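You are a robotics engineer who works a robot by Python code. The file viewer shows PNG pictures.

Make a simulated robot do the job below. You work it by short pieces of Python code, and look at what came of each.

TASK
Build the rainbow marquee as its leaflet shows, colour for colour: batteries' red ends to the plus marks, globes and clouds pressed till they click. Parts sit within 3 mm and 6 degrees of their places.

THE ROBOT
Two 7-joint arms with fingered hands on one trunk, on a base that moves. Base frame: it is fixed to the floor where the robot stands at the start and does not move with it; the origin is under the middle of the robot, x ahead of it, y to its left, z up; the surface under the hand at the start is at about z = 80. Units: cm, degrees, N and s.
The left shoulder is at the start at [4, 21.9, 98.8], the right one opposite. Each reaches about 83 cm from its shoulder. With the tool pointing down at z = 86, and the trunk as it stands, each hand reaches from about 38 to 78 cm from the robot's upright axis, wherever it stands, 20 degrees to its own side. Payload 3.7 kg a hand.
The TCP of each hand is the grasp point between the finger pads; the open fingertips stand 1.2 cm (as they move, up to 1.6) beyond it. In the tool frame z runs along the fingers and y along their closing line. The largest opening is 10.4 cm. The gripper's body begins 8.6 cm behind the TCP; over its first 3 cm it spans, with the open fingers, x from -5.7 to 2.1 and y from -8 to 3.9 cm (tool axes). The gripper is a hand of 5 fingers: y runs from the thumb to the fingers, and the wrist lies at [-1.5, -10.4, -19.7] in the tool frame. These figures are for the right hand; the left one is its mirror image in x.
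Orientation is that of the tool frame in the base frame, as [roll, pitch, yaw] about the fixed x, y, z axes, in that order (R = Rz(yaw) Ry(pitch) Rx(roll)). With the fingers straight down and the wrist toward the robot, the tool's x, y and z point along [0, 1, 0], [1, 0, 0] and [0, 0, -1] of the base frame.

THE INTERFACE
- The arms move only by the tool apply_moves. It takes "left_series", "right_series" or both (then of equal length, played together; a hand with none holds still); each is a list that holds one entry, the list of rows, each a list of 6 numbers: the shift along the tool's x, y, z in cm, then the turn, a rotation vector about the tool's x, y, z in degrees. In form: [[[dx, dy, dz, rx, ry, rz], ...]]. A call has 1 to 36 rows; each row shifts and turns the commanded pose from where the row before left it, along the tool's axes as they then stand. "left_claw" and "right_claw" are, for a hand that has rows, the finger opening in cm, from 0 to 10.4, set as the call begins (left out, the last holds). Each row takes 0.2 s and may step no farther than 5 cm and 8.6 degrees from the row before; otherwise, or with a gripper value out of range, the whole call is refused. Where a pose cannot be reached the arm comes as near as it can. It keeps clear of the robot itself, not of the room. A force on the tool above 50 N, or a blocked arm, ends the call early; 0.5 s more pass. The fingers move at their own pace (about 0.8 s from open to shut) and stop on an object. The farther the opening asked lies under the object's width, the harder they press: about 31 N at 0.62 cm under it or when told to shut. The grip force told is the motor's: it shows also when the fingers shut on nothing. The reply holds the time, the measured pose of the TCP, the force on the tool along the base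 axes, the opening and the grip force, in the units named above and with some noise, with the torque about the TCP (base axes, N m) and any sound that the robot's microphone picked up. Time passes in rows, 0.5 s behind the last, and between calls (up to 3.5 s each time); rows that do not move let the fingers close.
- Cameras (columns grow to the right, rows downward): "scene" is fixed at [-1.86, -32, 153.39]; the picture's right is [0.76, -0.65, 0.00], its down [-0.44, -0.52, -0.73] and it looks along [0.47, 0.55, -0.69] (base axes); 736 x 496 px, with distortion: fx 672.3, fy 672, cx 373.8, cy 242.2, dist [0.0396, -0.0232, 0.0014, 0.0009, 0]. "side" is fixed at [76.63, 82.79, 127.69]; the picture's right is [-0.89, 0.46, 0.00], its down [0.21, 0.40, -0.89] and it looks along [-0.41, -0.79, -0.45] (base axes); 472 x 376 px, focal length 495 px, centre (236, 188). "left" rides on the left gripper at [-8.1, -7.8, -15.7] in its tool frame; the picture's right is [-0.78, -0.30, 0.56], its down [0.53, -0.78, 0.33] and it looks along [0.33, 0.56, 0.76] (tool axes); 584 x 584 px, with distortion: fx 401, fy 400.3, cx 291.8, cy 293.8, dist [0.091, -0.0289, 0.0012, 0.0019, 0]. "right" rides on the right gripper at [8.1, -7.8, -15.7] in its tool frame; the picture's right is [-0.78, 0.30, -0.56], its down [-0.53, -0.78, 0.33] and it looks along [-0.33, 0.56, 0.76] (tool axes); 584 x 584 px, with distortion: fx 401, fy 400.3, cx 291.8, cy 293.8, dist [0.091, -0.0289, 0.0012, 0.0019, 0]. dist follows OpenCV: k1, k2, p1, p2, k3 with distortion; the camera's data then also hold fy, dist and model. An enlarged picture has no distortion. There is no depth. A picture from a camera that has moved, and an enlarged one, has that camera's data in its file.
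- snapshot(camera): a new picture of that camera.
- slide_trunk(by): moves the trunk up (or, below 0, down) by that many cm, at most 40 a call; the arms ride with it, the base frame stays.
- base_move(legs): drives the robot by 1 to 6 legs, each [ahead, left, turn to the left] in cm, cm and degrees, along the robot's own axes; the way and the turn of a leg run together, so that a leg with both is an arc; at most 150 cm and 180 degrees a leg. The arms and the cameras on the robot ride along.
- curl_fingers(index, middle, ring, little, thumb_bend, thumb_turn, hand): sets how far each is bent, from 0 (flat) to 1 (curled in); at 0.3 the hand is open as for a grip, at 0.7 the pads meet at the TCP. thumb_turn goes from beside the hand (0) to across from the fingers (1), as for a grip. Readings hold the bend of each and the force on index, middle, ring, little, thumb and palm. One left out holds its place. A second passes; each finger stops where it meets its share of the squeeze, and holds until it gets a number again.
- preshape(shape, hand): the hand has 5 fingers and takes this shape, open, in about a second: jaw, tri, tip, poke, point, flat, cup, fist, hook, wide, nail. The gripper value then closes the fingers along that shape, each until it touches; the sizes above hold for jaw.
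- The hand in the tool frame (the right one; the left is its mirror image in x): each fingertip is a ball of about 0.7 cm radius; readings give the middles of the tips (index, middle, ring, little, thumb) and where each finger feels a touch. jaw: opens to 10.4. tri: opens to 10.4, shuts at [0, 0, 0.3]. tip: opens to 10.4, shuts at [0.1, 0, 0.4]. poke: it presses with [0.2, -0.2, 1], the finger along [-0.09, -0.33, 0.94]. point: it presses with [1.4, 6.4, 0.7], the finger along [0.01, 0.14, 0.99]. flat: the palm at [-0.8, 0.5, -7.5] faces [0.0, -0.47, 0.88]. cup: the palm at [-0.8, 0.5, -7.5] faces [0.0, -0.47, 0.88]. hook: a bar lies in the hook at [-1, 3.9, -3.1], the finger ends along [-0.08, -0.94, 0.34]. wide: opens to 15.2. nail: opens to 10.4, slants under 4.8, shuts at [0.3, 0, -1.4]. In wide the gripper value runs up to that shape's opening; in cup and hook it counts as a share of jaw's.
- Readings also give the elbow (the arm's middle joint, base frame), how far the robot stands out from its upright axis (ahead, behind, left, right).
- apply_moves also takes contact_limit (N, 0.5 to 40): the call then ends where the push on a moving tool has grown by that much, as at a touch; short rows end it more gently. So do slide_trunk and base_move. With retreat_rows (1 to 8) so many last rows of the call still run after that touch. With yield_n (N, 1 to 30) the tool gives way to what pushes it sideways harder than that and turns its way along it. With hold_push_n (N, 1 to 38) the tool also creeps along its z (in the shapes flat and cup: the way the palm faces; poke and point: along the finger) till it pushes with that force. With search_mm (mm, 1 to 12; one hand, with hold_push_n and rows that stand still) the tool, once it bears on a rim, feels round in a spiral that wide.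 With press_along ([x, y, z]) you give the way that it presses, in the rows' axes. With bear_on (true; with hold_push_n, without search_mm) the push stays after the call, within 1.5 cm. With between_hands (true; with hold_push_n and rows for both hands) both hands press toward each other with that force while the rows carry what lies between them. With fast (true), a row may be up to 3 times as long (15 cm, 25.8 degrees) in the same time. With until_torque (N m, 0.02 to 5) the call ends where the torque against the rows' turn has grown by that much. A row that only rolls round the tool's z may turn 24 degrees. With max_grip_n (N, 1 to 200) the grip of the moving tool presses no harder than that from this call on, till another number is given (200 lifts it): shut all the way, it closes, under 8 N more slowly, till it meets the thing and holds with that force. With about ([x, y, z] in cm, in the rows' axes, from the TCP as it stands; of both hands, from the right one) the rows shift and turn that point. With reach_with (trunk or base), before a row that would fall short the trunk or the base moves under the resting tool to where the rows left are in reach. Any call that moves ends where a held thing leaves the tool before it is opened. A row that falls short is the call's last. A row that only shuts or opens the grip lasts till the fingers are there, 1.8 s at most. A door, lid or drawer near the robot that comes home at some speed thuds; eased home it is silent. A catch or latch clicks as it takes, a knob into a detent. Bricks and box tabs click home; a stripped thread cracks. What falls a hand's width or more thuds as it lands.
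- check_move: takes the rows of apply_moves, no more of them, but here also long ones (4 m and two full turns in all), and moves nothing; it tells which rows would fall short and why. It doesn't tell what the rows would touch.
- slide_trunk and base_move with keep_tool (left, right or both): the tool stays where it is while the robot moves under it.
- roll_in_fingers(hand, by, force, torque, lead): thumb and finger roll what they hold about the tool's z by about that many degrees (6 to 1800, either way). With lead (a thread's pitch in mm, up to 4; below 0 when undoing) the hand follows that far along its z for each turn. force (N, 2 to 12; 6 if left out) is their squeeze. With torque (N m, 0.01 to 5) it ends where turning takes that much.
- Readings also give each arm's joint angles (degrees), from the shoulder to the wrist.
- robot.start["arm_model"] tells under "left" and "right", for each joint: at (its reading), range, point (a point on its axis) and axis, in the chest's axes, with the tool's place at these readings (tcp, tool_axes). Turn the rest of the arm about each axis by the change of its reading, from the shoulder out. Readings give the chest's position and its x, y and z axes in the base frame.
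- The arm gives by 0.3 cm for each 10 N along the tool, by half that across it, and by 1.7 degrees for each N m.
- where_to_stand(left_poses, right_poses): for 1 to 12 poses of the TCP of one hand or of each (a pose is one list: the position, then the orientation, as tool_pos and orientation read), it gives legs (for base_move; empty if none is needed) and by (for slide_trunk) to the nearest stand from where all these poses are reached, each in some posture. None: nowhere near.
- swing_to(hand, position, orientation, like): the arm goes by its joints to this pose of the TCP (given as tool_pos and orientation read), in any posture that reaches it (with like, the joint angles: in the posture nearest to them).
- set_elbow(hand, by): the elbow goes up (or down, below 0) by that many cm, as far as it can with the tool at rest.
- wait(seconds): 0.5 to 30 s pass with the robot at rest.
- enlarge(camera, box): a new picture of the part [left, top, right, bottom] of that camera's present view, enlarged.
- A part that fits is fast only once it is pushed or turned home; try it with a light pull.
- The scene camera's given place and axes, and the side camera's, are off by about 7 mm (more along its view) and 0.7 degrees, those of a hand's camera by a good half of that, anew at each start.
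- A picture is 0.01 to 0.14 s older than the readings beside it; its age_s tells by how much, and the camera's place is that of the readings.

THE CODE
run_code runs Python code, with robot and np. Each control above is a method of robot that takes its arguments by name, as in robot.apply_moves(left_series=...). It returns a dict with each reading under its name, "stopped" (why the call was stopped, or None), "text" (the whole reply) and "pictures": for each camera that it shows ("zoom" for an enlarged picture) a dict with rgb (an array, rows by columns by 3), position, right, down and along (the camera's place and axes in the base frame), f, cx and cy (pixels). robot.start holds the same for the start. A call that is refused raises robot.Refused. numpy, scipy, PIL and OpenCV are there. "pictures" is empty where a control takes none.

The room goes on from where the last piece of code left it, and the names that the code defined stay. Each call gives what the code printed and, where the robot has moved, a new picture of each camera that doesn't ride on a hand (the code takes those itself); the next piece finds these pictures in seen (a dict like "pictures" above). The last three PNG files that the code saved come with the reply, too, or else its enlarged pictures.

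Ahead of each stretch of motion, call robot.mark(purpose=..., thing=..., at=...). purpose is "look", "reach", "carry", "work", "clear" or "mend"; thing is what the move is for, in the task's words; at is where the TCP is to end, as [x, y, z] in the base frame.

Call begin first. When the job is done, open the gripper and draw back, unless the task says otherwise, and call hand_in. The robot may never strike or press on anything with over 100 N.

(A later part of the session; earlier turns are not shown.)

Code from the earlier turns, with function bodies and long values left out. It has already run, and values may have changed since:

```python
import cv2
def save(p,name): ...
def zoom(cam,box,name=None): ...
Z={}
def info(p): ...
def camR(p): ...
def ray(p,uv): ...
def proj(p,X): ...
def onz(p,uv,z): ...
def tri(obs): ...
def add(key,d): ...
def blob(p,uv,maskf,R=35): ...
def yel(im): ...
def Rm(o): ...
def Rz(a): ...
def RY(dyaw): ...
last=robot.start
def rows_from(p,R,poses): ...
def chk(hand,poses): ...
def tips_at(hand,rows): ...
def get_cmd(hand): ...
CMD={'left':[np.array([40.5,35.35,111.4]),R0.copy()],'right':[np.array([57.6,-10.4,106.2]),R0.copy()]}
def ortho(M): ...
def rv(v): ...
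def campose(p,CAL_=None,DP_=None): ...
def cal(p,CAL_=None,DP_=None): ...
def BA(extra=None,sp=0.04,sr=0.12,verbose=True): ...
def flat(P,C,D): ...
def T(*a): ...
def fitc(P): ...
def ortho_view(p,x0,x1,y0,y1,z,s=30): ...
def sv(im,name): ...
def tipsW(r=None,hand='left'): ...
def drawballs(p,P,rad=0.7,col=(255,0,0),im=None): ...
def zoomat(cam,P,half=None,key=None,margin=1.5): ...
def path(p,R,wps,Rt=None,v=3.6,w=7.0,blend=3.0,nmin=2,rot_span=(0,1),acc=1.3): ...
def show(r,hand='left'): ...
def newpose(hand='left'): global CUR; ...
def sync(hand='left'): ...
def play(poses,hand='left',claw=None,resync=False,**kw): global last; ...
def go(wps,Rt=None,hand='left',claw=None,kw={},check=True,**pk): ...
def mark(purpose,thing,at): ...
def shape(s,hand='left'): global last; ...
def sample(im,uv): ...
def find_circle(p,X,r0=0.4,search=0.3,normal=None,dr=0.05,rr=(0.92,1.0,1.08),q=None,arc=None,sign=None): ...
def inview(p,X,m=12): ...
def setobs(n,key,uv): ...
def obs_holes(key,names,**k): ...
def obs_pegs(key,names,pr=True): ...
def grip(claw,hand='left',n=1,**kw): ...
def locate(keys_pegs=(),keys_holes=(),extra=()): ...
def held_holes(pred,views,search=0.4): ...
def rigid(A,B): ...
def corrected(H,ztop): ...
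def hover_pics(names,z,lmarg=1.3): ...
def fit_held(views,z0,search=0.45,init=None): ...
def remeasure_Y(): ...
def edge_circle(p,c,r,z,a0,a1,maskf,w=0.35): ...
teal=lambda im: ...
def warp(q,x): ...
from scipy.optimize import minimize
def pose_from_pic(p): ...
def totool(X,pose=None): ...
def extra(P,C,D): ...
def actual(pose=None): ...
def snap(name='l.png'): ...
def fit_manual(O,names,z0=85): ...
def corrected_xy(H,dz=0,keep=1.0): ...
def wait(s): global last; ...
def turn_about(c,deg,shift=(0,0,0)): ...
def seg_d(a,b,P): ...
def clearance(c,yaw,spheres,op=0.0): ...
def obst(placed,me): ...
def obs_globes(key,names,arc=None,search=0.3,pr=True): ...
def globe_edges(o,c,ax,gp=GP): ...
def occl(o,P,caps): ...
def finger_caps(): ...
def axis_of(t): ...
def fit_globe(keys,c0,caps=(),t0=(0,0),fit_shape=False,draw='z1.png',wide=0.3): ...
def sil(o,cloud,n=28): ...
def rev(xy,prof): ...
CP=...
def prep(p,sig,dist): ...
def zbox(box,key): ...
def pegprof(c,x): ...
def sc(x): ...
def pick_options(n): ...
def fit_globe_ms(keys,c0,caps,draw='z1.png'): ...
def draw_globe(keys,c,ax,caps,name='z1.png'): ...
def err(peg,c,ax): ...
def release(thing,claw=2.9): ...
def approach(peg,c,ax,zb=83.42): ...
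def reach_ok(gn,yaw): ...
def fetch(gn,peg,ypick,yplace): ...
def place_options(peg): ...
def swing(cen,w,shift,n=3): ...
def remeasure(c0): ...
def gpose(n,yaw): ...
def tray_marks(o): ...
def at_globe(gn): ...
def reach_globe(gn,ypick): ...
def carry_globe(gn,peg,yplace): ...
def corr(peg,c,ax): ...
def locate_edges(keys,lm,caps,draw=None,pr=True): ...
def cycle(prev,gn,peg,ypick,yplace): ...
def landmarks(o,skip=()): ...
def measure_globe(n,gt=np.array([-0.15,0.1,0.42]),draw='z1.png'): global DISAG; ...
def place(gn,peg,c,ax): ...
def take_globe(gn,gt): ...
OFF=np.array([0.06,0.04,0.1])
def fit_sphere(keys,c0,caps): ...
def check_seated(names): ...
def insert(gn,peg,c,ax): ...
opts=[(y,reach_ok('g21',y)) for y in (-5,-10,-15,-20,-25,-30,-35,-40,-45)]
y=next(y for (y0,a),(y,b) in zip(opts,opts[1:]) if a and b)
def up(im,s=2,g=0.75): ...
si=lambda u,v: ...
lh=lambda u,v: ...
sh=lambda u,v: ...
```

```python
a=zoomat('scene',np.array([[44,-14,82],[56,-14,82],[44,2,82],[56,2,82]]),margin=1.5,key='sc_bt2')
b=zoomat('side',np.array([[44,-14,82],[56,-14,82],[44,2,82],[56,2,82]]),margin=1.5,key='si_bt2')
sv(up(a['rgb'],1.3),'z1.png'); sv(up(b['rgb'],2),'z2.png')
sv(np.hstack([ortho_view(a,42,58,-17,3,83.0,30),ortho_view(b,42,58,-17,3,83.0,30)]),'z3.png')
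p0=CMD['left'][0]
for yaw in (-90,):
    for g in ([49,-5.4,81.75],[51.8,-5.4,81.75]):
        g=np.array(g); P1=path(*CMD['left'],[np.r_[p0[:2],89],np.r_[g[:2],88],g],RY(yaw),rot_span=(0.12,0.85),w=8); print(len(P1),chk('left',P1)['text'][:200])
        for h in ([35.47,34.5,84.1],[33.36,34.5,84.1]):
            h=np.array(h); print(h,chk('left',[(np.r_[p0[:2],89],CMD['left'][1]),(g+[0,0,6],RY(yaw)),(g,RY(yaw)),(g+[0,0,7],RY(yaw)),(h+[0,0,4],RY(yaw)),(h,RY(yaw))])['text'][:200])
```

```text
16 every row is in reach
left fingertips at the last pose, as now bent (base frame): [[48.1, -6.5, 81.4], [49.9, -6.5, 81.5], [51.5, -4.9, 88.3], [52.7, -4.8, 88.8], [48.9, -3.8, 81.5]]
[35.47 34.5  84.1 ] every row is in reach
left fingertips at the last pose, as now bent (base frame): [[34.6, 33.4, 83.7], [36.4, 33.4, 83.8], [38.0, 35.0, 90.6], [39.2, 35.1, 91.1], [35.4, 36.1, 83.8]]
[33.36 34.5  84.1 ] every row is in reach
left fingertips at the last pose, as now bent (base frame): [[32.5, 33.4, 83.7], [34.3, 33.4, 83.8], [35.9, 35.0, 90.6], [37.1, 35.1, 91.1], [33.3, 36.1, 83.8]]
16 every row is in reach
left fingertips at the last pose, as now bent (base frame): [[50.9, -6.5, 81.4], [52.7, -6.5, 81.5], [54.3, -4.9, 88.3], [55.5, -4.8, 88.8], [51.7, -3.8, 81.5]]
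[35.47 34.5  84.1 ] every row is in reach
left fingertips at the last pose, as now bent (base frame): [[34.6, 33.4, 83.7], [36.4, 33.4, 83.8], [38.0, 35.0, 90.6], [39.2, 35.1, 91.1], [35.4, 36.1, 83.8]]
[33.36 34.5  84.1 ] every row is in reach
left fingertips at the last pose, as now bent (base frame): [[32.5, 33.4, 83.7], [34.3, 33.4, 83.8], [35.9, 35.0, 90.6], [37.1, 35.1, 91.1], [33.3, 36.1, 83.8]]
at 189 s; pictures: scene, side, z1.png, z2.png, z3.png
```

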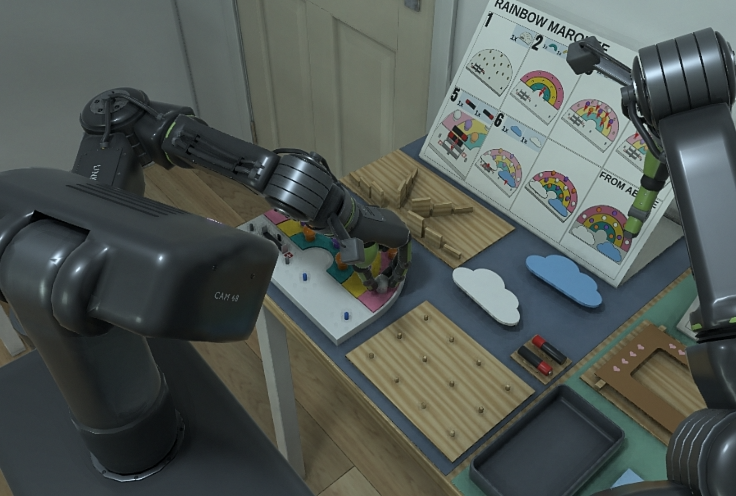

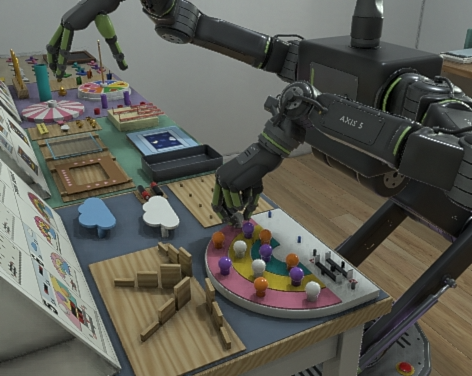

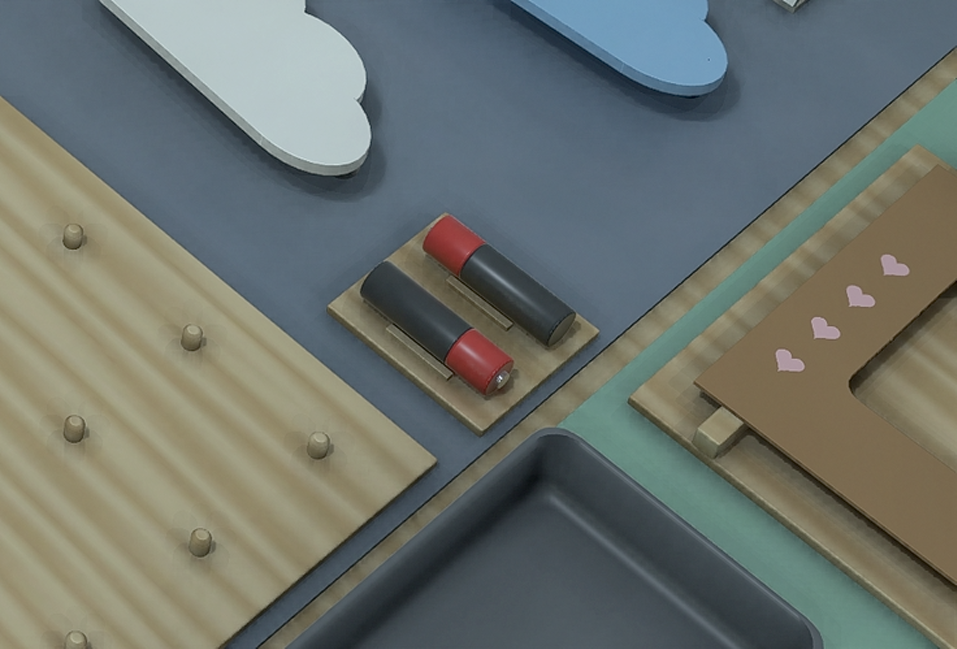

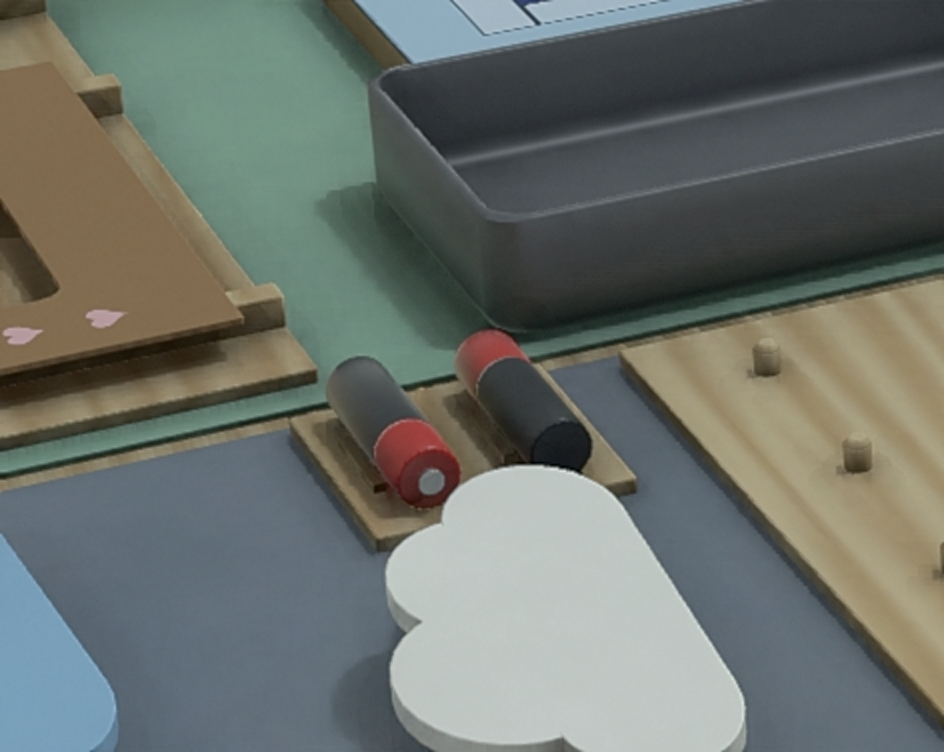

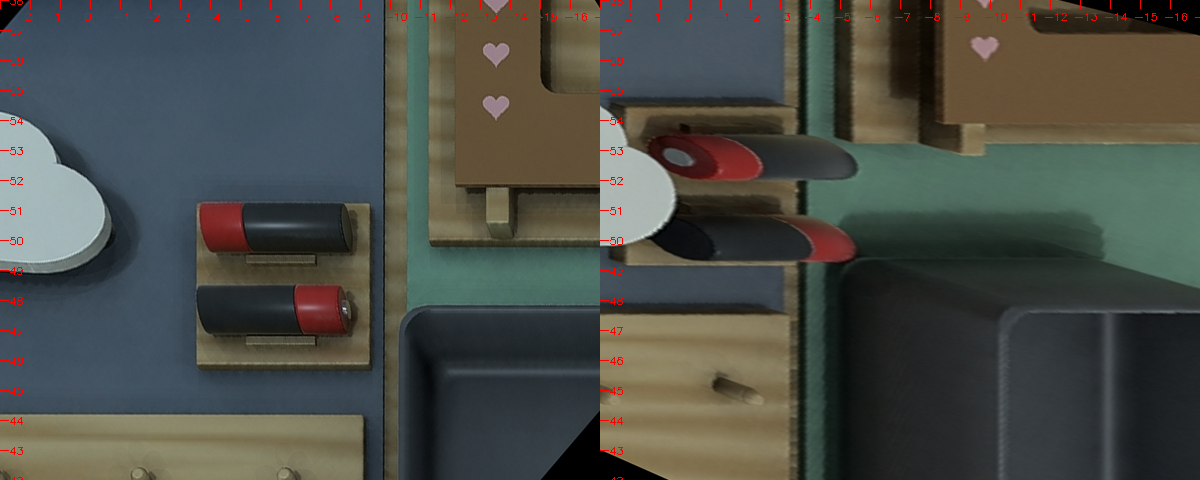

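```python
release('white globe')
p0=CMD['left'][0].copy()
g=np.array([49.0,-5.42,81.83])-OFF
mark('reach','battery',g)
r=go([p0+[0,0,3.0]],v=2.5)
shape('tip')
r=go([np.r_[p0[:2]+[1,-2],88.5],np.r_[g[:2],88],g+[0,0,2.4]],RY(-90),claw=5.0,blend=[2,2.8],rot_span=(0.0,0.85),w=8,v=4)
print(r['left_fingertips'])
p=snap()
F=tipsW()[[0,4]]
for i,c in enumerate(('scene','side')):
    p=zoomat(c,np.vstack([F,[49,-5.5,81]]),margin=3.5,key=c+'_b'); sv(p['rgb'],f'z{i+2}.png')
```

```text
t 191.4 stop None | cmd [41.23 16.34 83.9 ] meas [41.21, 16.22, 83.94] [-179.9, -0.1, 78.1] F [0.1, -0.4, 0.3] w 3.05 grip 0.0
    ["left joints allow a turn about the tool's z of: [230.0, -110.0]"]
t 192.4 stop None | cmd [41.23 16.34 86.9 ] meas [41.29, 16.24, 86.91] [-179.9, -0.1, 78.1] F [0.0, 0.7, 0.5] w 3.05 grip 0.1
    ["left joints allow a turn about the tool's z of: [220.0, -140.0]"]
t 193.3 stop None | cmd [41.23 16.34 86.9 ] meas [41.27, 16.26, 86.87] [-179.9, -0.1, 78.1] F [0.0, 0.2, -0.4] w 9.18 grip 0.0
[[-0.06, 5.76, 0.19], [0.91, -0.3, -4.45], [2.45, -0.75, -5.51], [3.76, -0.75, -6.17], [-0.01, -5.92, 0.28]]
t 197.7 stop None | cmd [48.94 -5.46 84.13] meas [48.88, -5.4, 84.17] [180.0, 0.1, 0.3] F [-1.2, -0.4, -0.2] w 4.98 grip 0.1
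    ["left joints allow a turn about the tool's z of: [70.0, -180.0]"]
[[-0.02, 3.21, 0.46], [0.9, -0.42, -4.74], [2.45, -0.74, -5.6], [3.62, -0.86, -6.21], [0.06, -3.31, 0.34]]
pose 96 cam-cmd [0.01 0.06 0.03] [-0.1   0.28  0.19]
at 198 s; pictures: scene, side, l.png, z2.png, z3.png
```

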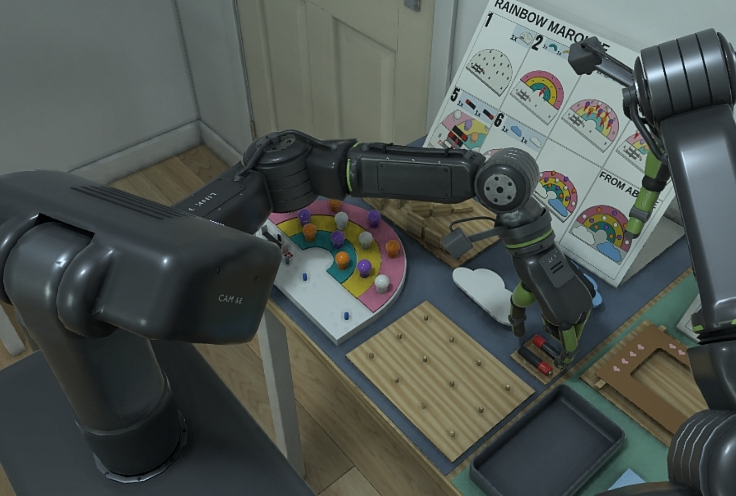

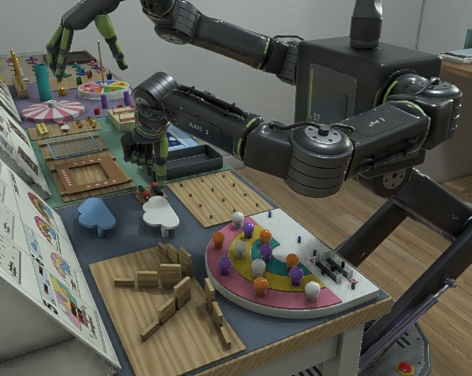

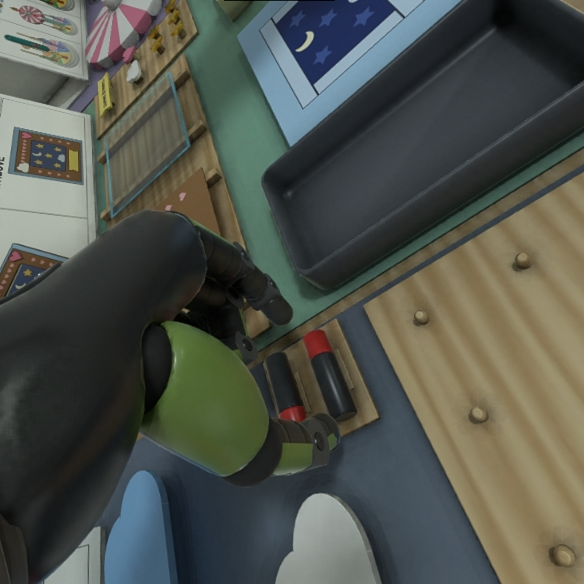

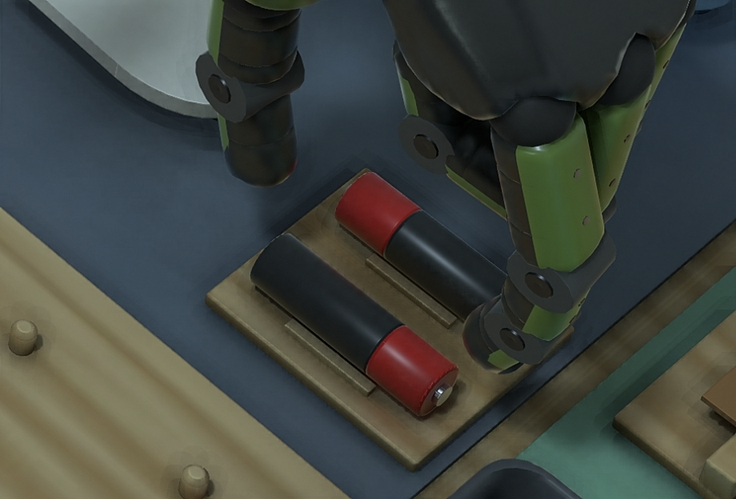

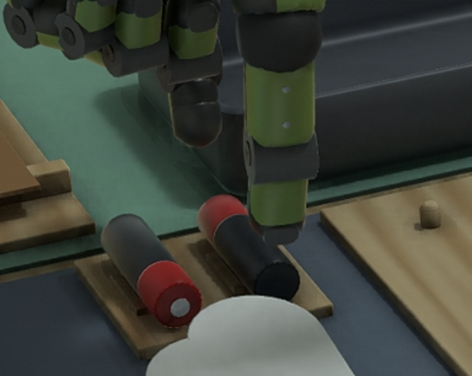

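```python
BP=dict(r=0.715,L=4.9,red=1.55)
def bdir(x): 
    yw,pt=np.radians(x); return np.array([-np.sin(yw)*np.cos(pt),np.cos(yw)*np.cos(pt),np.sin(pt)])
def batt_edges(o,c,u,sg,bp=None):
    """c: middle of the body, u: axis (toward +y), sg: +1 if red is at +y"""
    bp=BP if bp is None else bp; r,L=bp['r'],bp['L']; v=o-c; f=v-(v@u)*u; Dp=np.linalg.norm(f); f/=Dp; a=np.cross(u,f)
    P=[];N=[];W=[]; s=np.linspace(-L/2+0.15,L/2-0.15,20); k=r/Dp
    for e in (1,-1):
        n=e*a*np.sqrt(1-k*k)+f*k; P.append(c+np.outer(s,u)+r*n); N.append(np.tile(n,(20,1))); W.append(np.ones(20))
    def ring(s,t,rr,w):
        V=np.outer(np.cos(t),f)+np.outer(np.sin(t),a); Tg=np.outer(-np.sin(t),f)+np.outer(np.cos(t),a); p=c+s*u+rr*V
        n=np.cross(Tg,p-o); n/=np.linalg.norm(n,axis=1)[:,None]; P.append(p);N.append(n);W.append(np.full(len(t),w))
    front=np.linspace(-1.3,1.3,16)
    for e in (1,-1):
        facing=((o-(c+e*u*L/2))@u)*e>0
        ring(e*L/2,front+(np.pi if facing else 0),r-0.03,1.0)
    ring(sg*(L/2-bp['red']),front,r,2.0)
    return np.vstack(P),np.vstack(N),np.concatenate(W)
def fit_batt(keys,x0,sg,caps=(),shape=False,draw='z1.png',wide=0.15):
    V=[cal(Z[k]) for k in keys]; x0=np.array(x0,float); sc=np.array([1,1,1,20,20.]); x=x0/sc
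    if shape: x=np.r_[x,BP['r'],BP['L'],BP['red']]
    bp=lambda x:dict(r=x[5],L=x[6],red=x[7]) if shape else BP
    def score(x,ims,dr,occ):
        tot=0
        for q,im,oc in zip(V,ims,occ):
            P,N,W=batt_edges(q['position'],x[:3],bdir(x[3:5]*20),sg,bp(x))
            g=np.linalg.norm(sample(im,proj(q,P+N*dr))-sample(im,proj(q,P-N*dr)),axis=1); tot+=(np.sqrt(np.minimum(g,60))*W*oc).mean()
        return -tot
    for sig,dr,st,reps in ((0.06,0.1,wide,2),(0.03,0.055,0.07,2),(0.013,0.035,0.04,3)):
        ims=[prep(q,sig,np.linalg.norm(x[:3]-q['position'])) for q in V]
        occ=[occl(q['position'],batt_edges(q['position'],x[:3],bdir(x[3:5]*20),sg,bp(x))[0],caps) for q in V]
        for i in range(reps):
            s=minimize(score,x,args=(ims,dr,occ),method='Nelder-Mead',options=dict(initial_simplex=x+np.vstack([np.zeros(len(x)),np.eye(len(x))*st*(-1)**i]),xatol=0.002,fatol=1e-3,maxfev=600)); x=s.x
    out=[]
    for q,oc in zip(V,occ):
        im=np.ascontiguousarray(np.clip((q['rgb']/255)**0.7*255,0,255).astype(np.uint8)); P,N,W=batt_edges(q['position'],x[:3],bdir(x[3:5]*20),sg,bp(x))
        for uv,o_ in zip(proj(q,P),oc): cv2.circle(im,tuple(np.round(uv*16).astype(int).tolist()),14,(0,255,0) if o_ else (0,160,255),-1,cv2.LINE_AA,4)
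        cu=proj(q,x[:3])[0]; hw=int(4*q['f']/np.linalg.norm(x[:3]-q['position']))
        out.append(cv2.resize(cv2.getRectSubPix(im,(2*hw,2*hw),tuple(float(v) for v in cu)),(460,460),interpolation=cv2.INTER_AREA if hw>230 else cv2.INTER_CUBIC))
    if draw: sv(np.hstack(out),draw)
    return x[:5]*sc,x[5:],-s.fun
print(fit_batt(['sc_batt','l27_batt','si_bt2'],[51.8,-5.55,81.12,0,0],1,shape=True,draw='z2.png'))
o=fit_batt(['sc_batt','l27_batt','si_bt2'],[49.0,-5.45,81.12,0,0],-1,shape=True); print(o)
sv(np.hstack([cv2.resize(drawballs(Z['scene_b'],np.array([actual()[0]+actual()[1]@t for t in np.array(last['left_fingertips'])[[0,4]]])),(557,376)),drawballs(Z['side_b'],np.array([actual()[0]+actual()[1]@t for t in np.array(last['left_fingertips'])[[0,4]]]))]),'z3.png')
```

```text
(array([51.78, -5.54, 81.11, -0.48, -0.22]), array([0.73, 4.73, 1.43]), np.float64(19.43454189026655))
(array([49.  , -5.45, 81.07,  0.03,  0.25]), array([0.72, 4.79, 1.46]), np.float64(19.71461611991465))
at 198 s; pictures: z2.png, z1.png, z3.png
```

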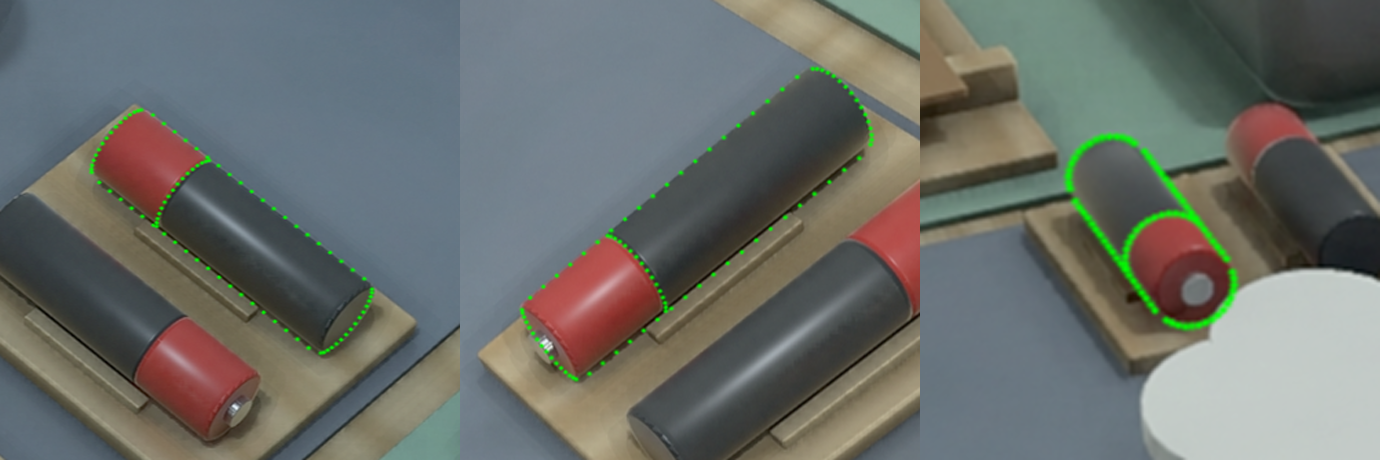

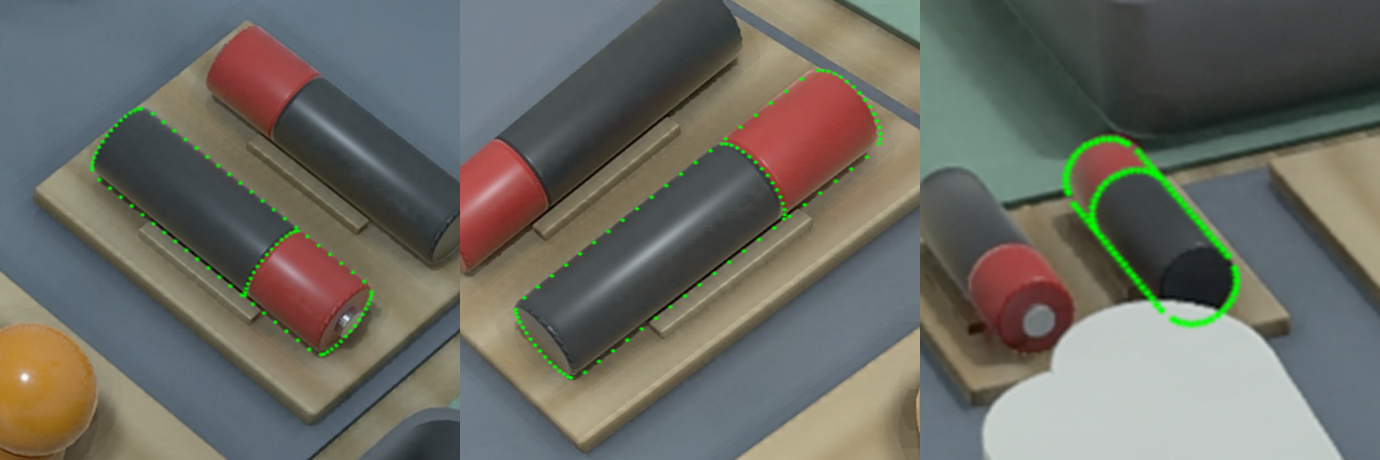

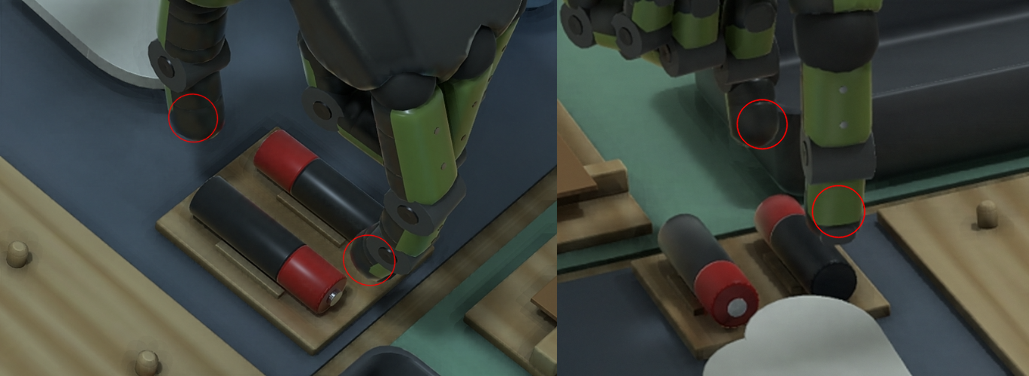

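```python
BP.update(r=0.72,L=4.78,red=1.45)
BAT={'near':(np.array([49.0,-5.45,81.09]),-1),'far':(np.array([51.78,-5.54,81.1]),1)}
def batt_marks(o): return [(n,)+batt_edges(o,c,bdir([0,0]),sg)[:2] for n,(c,sg) in BAT.items()]
def finger_caps():
    p,R=actual(); F=np.array(last['left_fingertips'],float); caps=[]
    for i in ((0,1) if last['left_shape']=='tri' else (0,)):
        t=F[i]+[0,0.1,-0.1]; d=t+[0,1.25,-0.6]; pp=d+[0,1.3,-2.3]; caps+=[(t,d,0.7),(d,pp,0.8),(pp,pp+[0,-0.8,-3.5],0.9)]
    t=F[4]+[0,-0.05,-0.1]; j=t+[0,-0.8,-1.8]; caps+=[(t,j,0.85),(j,j+[0,-0.2,-3],0.95)]
    return [(p+R@a,p+R@b,r) for a,b,r in caps]
zbox([240,280,420,460],'lw'); locate_edges(['lw'],batt_marks,finger_caps(),draw='z1.png')
print(actual()[0],totool(BAT['near'][0]))
```

```text
located [ 0.19  0.13 -0.01] score 4.8 n 125 actual-cmd [0.2  0.19 0.03]
[49.14 -5.27 84.16] [-0.13  0.18  3.07]
at 198 s; pictures: z1.png
```

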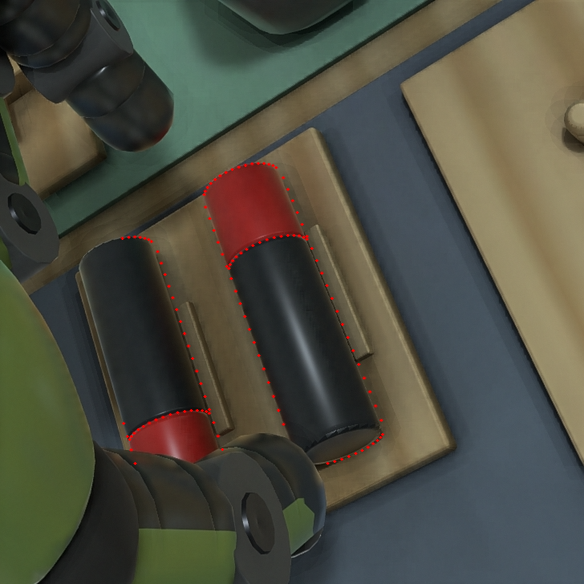

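```python
p0,Q0=CMD['left']; g=p0+[-0.14,-0.18,-2.42]
mark('reach','battery',g)
r=go([g+[0,0,1.6],g],claw=5.9,v=1.2,kw=dict(contact_limit=3))
print(r['left_fingertips'])
snap(None); zbox([220,270,420,470],'lw'); locate_edges(['lw'],batt_marks,finger_caps(),draw='z1.png')
print(actual()[0],totool(BAT['near'][0]))
F=tipsW()[[0,4]]
for i,c in enumerate(('scene','side')):
    p=zoomat(c,np.vstack([F,[49,-5.5,81]]),margin=3.0,key=c+'_b'); sv(p['rgb'],f'z{i+2}.png')
```

```text
t 199.0 stop None | cmd [48.8  -5.64 81.71] meas [48.92, -5.59, 81.72] [180.0, 0.2, 0.3] F [-0.2, -0.4, 0.1] w 5.85 grip 0.0
    ["left joints allow a turn about the tool's z of: [70.0, -180.0]"]
[[0.02, 3.75, 0.4], [0.9, -0.42, -4.74], [2.45, -0.74, -5.6], [3.62, -0.86, -6.21], [0.0, -3.8, 0.29]]
pose 97 cam-cmd [0.17 0.03 0.2 ] [0.   0.29 0.36]
located [ 0.15  0.17 -0.11] score 4.63 n 102 actual-cmd [0.32 0.21 0.09]
[49.12 -5.43 81.8 ] [-0.12  0.01  0.71]
at 199 s; pictures: scene, side, z1.png, z2.png, z3.png
```

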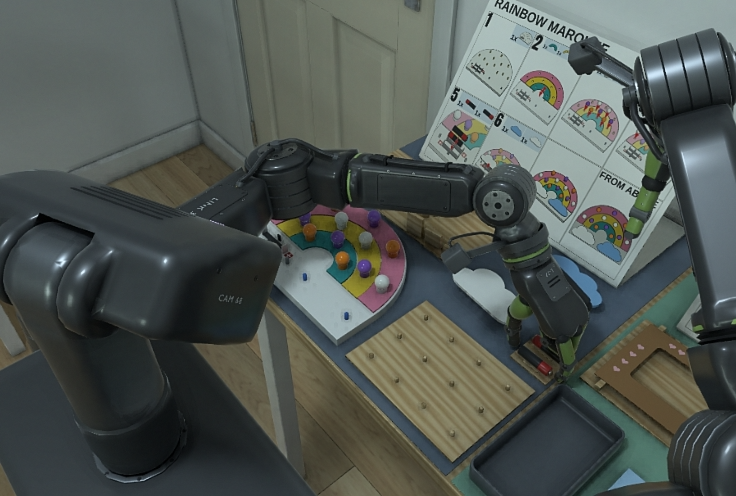

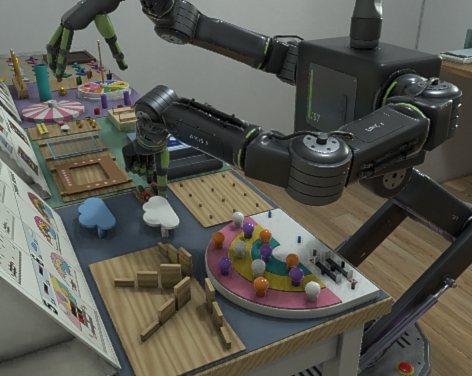

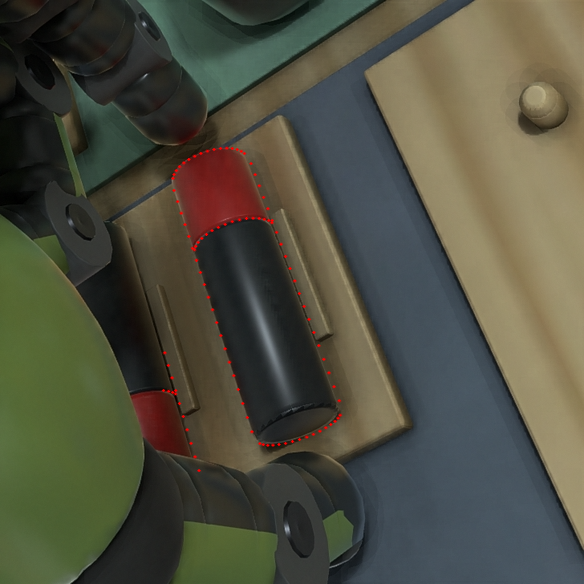

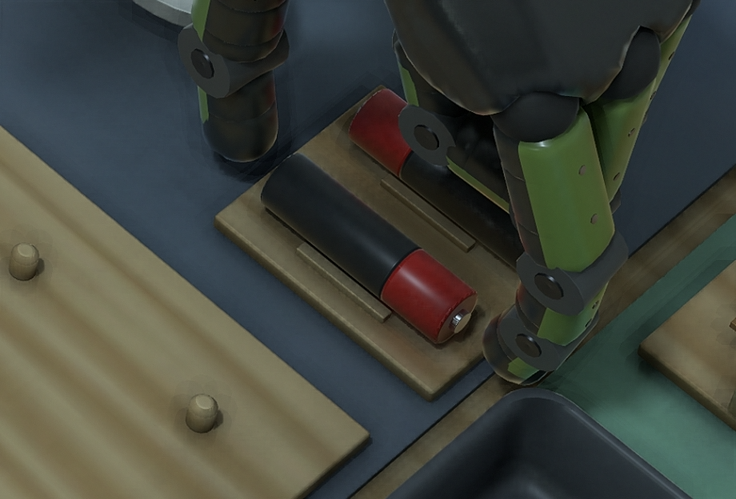

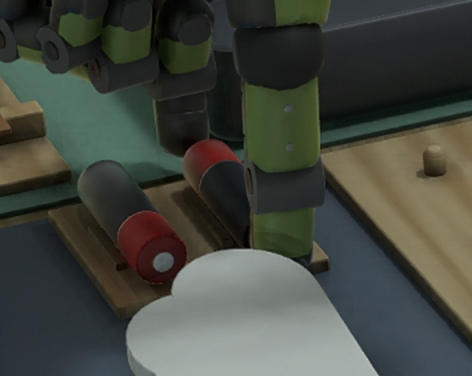

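```python
p0,Q0=CMD['left']; g=p0+[-0.1,-0.02,-0.12]
r=play([(g,Q0)])
r=grip(0,max_grip_n=7); print(r.get('left_touch'))
snap(None); zbox([220,270,420,470],'lw'); locate_edges(['lw'],lambda o:batt_marks(o)[1:],finger_caps(),draw=None)
for c in ('scene','side','left'): zoomat(c,[[49,-3,81],[49,-8,81]],margin=2.0,key=c+'_b')
o=fit_batt(['scene_b','side_b','left_b'],[49,-5.45,81.1,0,0],-1,finger_caps()); print(o,totool(o[0][:3]))
```

```text
t 199.5 stop None | cmd [48.7  -5.66 81.59] meas [48.94, -5.71, 81.61] [180.0, 0.2, 0.3] F [-0.1, -0.7, 0.5] w 5.85 grip 0.1
    ["left joints allow a turn about the tool's z of: [70.0, -190.0]"]
t 200.8 stop None | cmd [48.7  -5.66 81.59] meas [48.95, -5.7, 81.62] [180.0, 0.2, 0.3] F [-0.2, 1.1, 0.3] w 4.42 grip 6.9
    ["left joints allow a turn about the tool's z of: [70.0, -190.0]"]
   tips [[-0.03, 2.91, 0.33], [0.89, -0.49, -5.11], [-0.05, -3.11, 0.3]] [6.1, 0.1, 0.0, 0.0, 6.3, 0.0]
[[0.0, 2.39, 0.34], None, None, None, [0.09, -2.54, 0.29]]
pose 99 cam-cmd [0.28 0.17 0.24] [-0.03  0.18  0.29]
located [ 0.    0.06 -0.02] score 6.55 n 9 actual-cmd [0.28 0.23 0.22]
(array([48.95, -5.47, 81.13, -0.2 ,  0.08]), array([], dtype=float64), np.float64(15.730449245244591)) [-0.03  0.05  0.68]
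at 201 s; pictures: scene, side, z1.png
```

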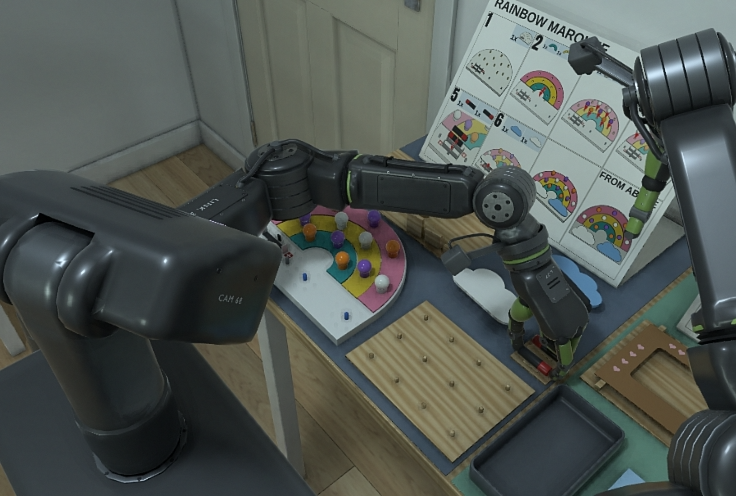

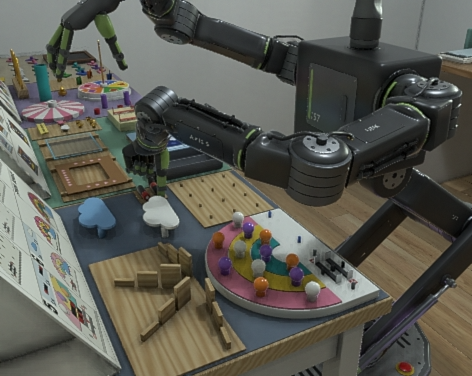

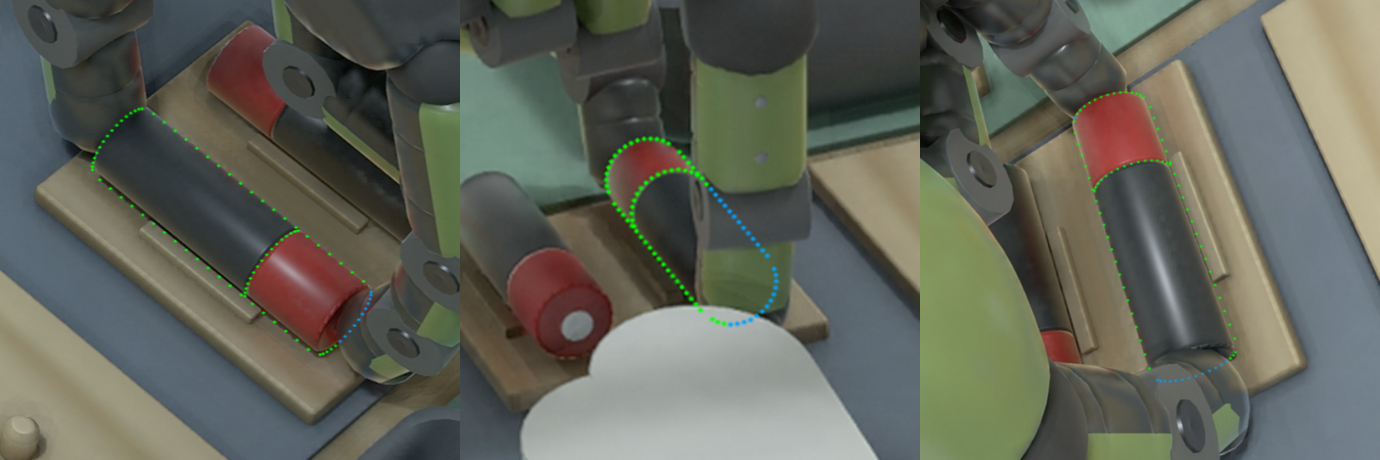

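```python
del BAT['near']
p0=CMD['left'][0].copy(); h=np.array([35.5,34.65,84.95])-[0.2,0.15,0.15]
mark('carry','battery',h-[0,0,0.8])
r=go([np.r_[p0[:2],88.3],np.r_[h[:2],88.6],h],blend=[3,2.2],v=3.8)
print(np.array(r['left_fingertips'])[[0,4]].tolist(),r['left_finger forces'],r.get('left_touch'))
p=snap()
for i,c in enumerate(('scene','side')):
    p=zoomat(c,[[35.47,32,84],[35.47,37,84]],margin=3.0,key=c+'_b'); sv(p['rgb'],f'z{i+2}.png')
```

```text
t 205.5 stop None | cmd [35.3 34.5 84.8] meas [35.48, 34.56, 84.83] [179.9, 0.2, 0.3] F [-0.7, -0.3, -0.5] w 4.46 grip 7.1
    ["left joints allow a turn about the tool's z of: [130.0, -140.0]"]
[[0.13, 2.88, 0.35], [-0.17, -3.01, 0.28]] [6.4, 0.1, 0.0, 0.1, 6.4, 0.1] [[0.08, 2.46, 0.43], None, None, None, [-0.06, -2.54, 0.27]]
pose 100 cam-cmd [ 0.12  0.04 -0.03] [-0.17  0.18  0.22]
at 205 s; pictures: scene, side, l.png, z2.png, z3.png
```

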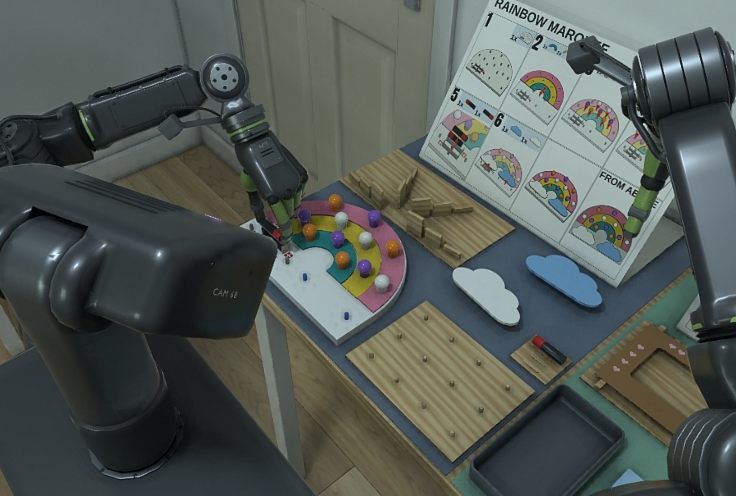

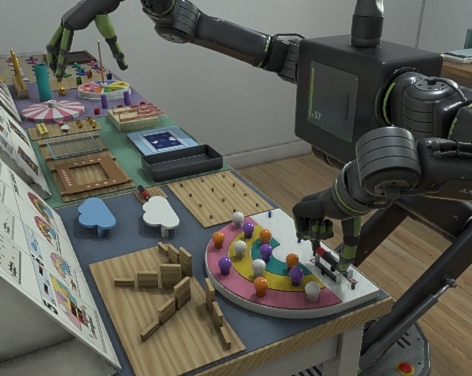

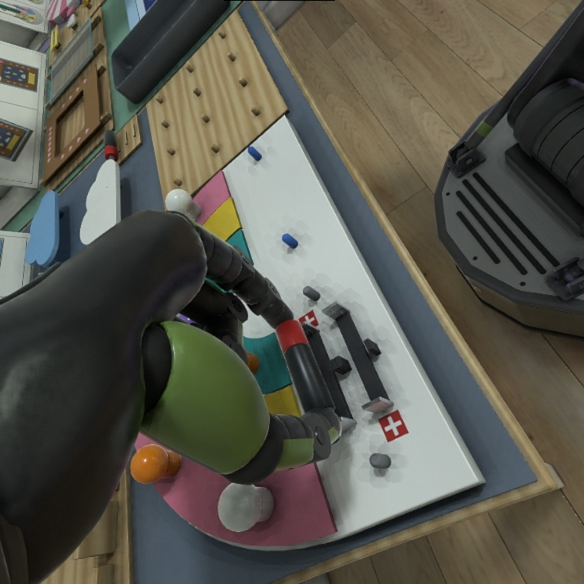

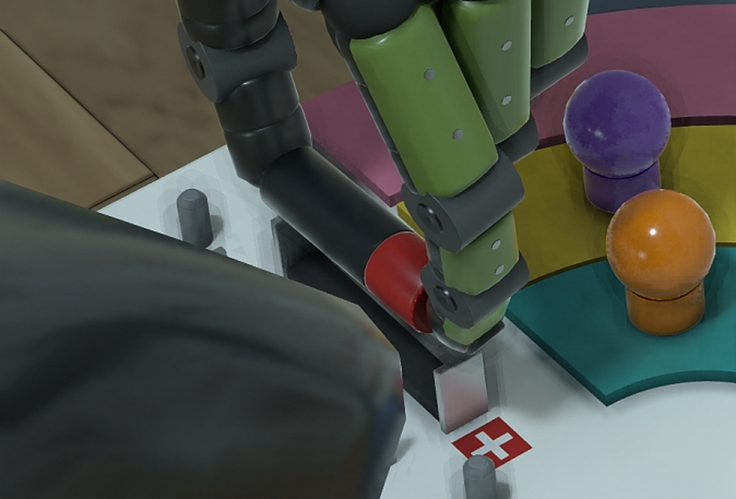

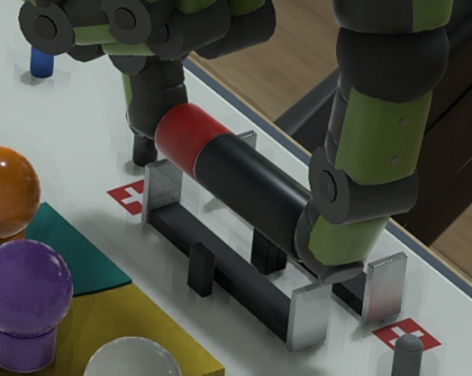

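```python
def square_edges(c,h=0.55):
    s=np.linspace(-h+0.1,h-0.1,9); P=[];N=[]
    for n in ([1,0,0],[-1,0,0],[0,1,0],[0,-1,0]):
        n=np.array(n,float); t=np.array([-n[1],n[0],0]); P.append(c+h*n+np.outer(s,t)); N.append(np.tile(n,(9,1)))
        for e in (1,-1):
            s2=np.linspace(0.17,0.38,3); P.append(c+np.outer(s2,n)+e*0.1*t); N.append(np.tile(t,(3,1)))
    return np.vstack(P),np.vstack(N)
def fit_plus(c0,keys):
    V=[(cal(Z[k]),prep(Z[k],0.012,np.linalg.norm(c0-cal(Z[k])['position']))) for k in keys]
    def f(x):
        P,N=square_edges(x[:3],x[3]); return -sum(np.sqrt(np.linalg.norm(sample(im,proj(q,P+N*0.03))-sample(im,proj(q,P-N*0.03)),axis=1)).mean() for q,im in V)
    x=np.r_[c0,0.55]
    for i in range(3): x=minimize(f,x,method='Nelder-Mead',options=dict(initial_simplex=x+np.vstack([np.zeros(4),np.eye(4)*0.04*(-1)**i]))).x
    return x
PLUS={'far':fit_plus(np.array([35.47,30.91,81.61]),['l_hold','sc_hold','si_hold']),'near':fit_plus(np.array([33.35,38.14,81.6]),['l_hold','si_hold'])}; print(PLUS)
def hold_marks(o):
    out=[(k,)+square_edges(v[:3],v[3]) for k,v in PLUS.items()]
    for c in CP.values():
        P,N=sil(o,rev(c[:2],[(0.33,c[2]-0.55),(0.33,c[2]+0.37),(0.29,c[2]+0.53),(0.2,c[2]+0.67)]),30); out.append(('cp',P,N))
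    return out
def measure_batt(sg,gt=np.array([-0.03,0.05,0.68]),yaw0=0):
    snap(None); zbox([250,220,510,480],'lw'); p,R=actual(); c0=p+R@gt
    locate_edges(['lw'],hold_marks,finger_caps()+[(c0-[0,2,0],c0+[0,2,0],0.85)],draw='z2.png')
    p,R=actual(); c0=p+R@gt
    for c in ('scene','side','left'): zoomat(c,[c0-[0,2.5,0],c0+[0,2.5,0]],margin=2.0,key=c+'_b')
    o=fit_batt(['scene_b','side_b','left_b'],np.r_[c0,yaw0,0],sg,finger_caps()); o2=fit_batt(['scene_b','side_b'],o[0],sg,finger_caps(),draw=None,wide=0.08)
    print('battery',o[0],'tool',totool(o[0][:3]),'score',round(o[2],1),'| fixed only',o2[0]); return o[0]
xb=measure_batt(-1)
```

```text
{'far': array([35.48, 30.94, 81.6 ,  0.54]), 'near': array([33.36, 38.15, 81.58,  0.55])}
pose 100 cam-cmd [ 0.12  0.04 -0.03] [-0.17  0.18  0.22]
located [0.07 0.12 0.13] score 6.09 n 187 actual-cmd [0.19 0.16 0.1 ]
battery [35.43 34.63 84.33  1.76  0.55] tool [-0.05  0.03  0.57] score 17.8 | fixed only [35.43 34.63 84.32  1.37  0.94]
at 205 s; pictures: z2.png, z1.png
```

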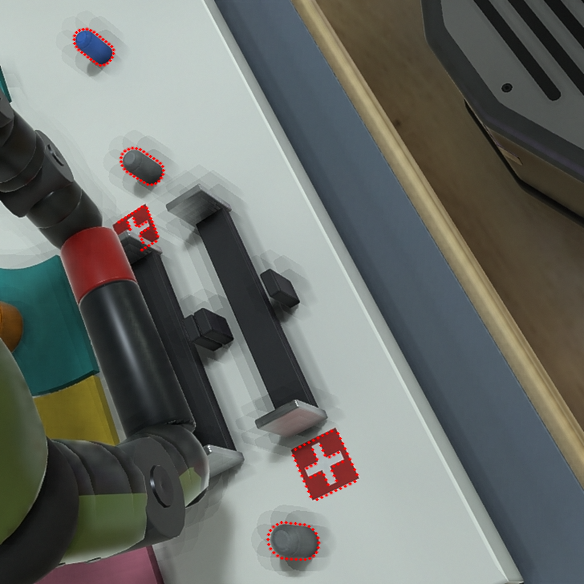

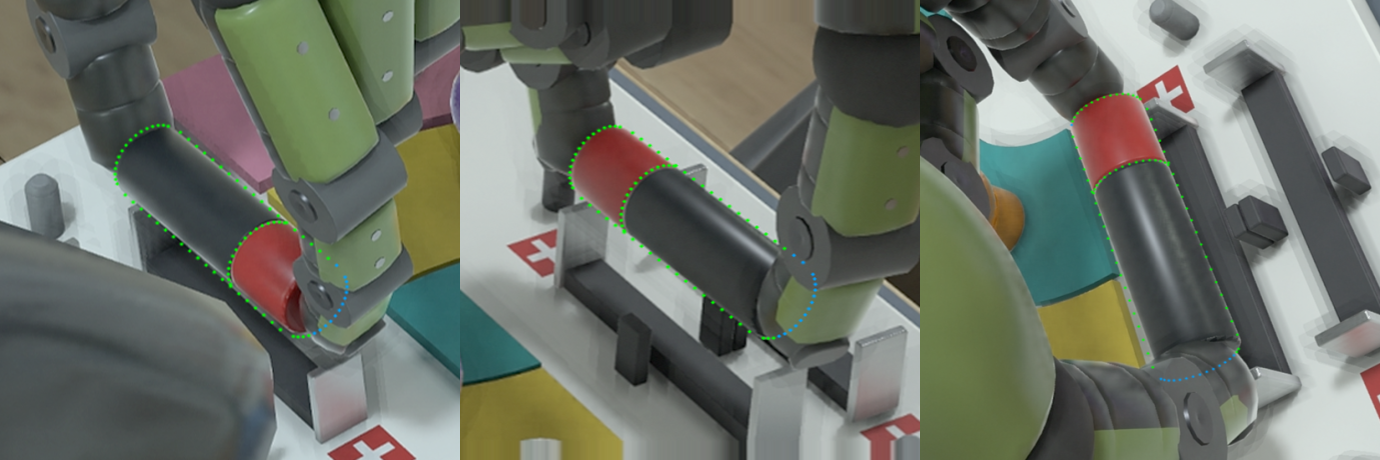

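```python
p1,Q1=turn_about(xb[:3]-(actual()[0]-CMD['left'][0]),-1.7,(0.04,-0.04,0))
r=play([(p1-[0,0,d],Q1) for d in (0.15,0.35,0.55,0.72,0.88)],contact_limit=2.5)
print(np.array(r['left_fingertips'])[[0,4]].tolist(),r['left_finger forces'],r.get('left_touch'))
xb=measure_batt(-1,np.array([-0.05,0.03,0.57]))
```

```text
t 206.8 stop None | cmd [35.34 34.46 83.92] meas [35.2, 34.47, 84.07] [179.7, 0.1, -1.5] F [0.2, 0.5, 1.4] w 4.4 grip 7.3
    ["left joints allow a turn about the tool's z of: [130.0, -210.0]"]
[[-0.03, 2.81, 0.48], [-0.03, -3.15, 0.3]] [7.2, 0.0, 0.0, 0.0, 6.1, 0.0] [[-0.02, 2.5, 0.45], None, None, None, [0.0, -2.55, 0.24]]
pose 101 cam-cmd [-0.01 -0.05  0.21] [-0.27  0.17  0.2 ]
located [0.08 0.25 0.03] score 6.08 n 155 actual-cmd [0.07 0.19 0.24]
battery [35.38 34.64 83.54 -1.71 -0.58] tool [-0.04  0.01  0.62] score 16.9 | fixed only [35.36 34.67 83.52 -1.39 -0.86]
at 207 s; pictures: scene, side, z2.png, z1.png
```

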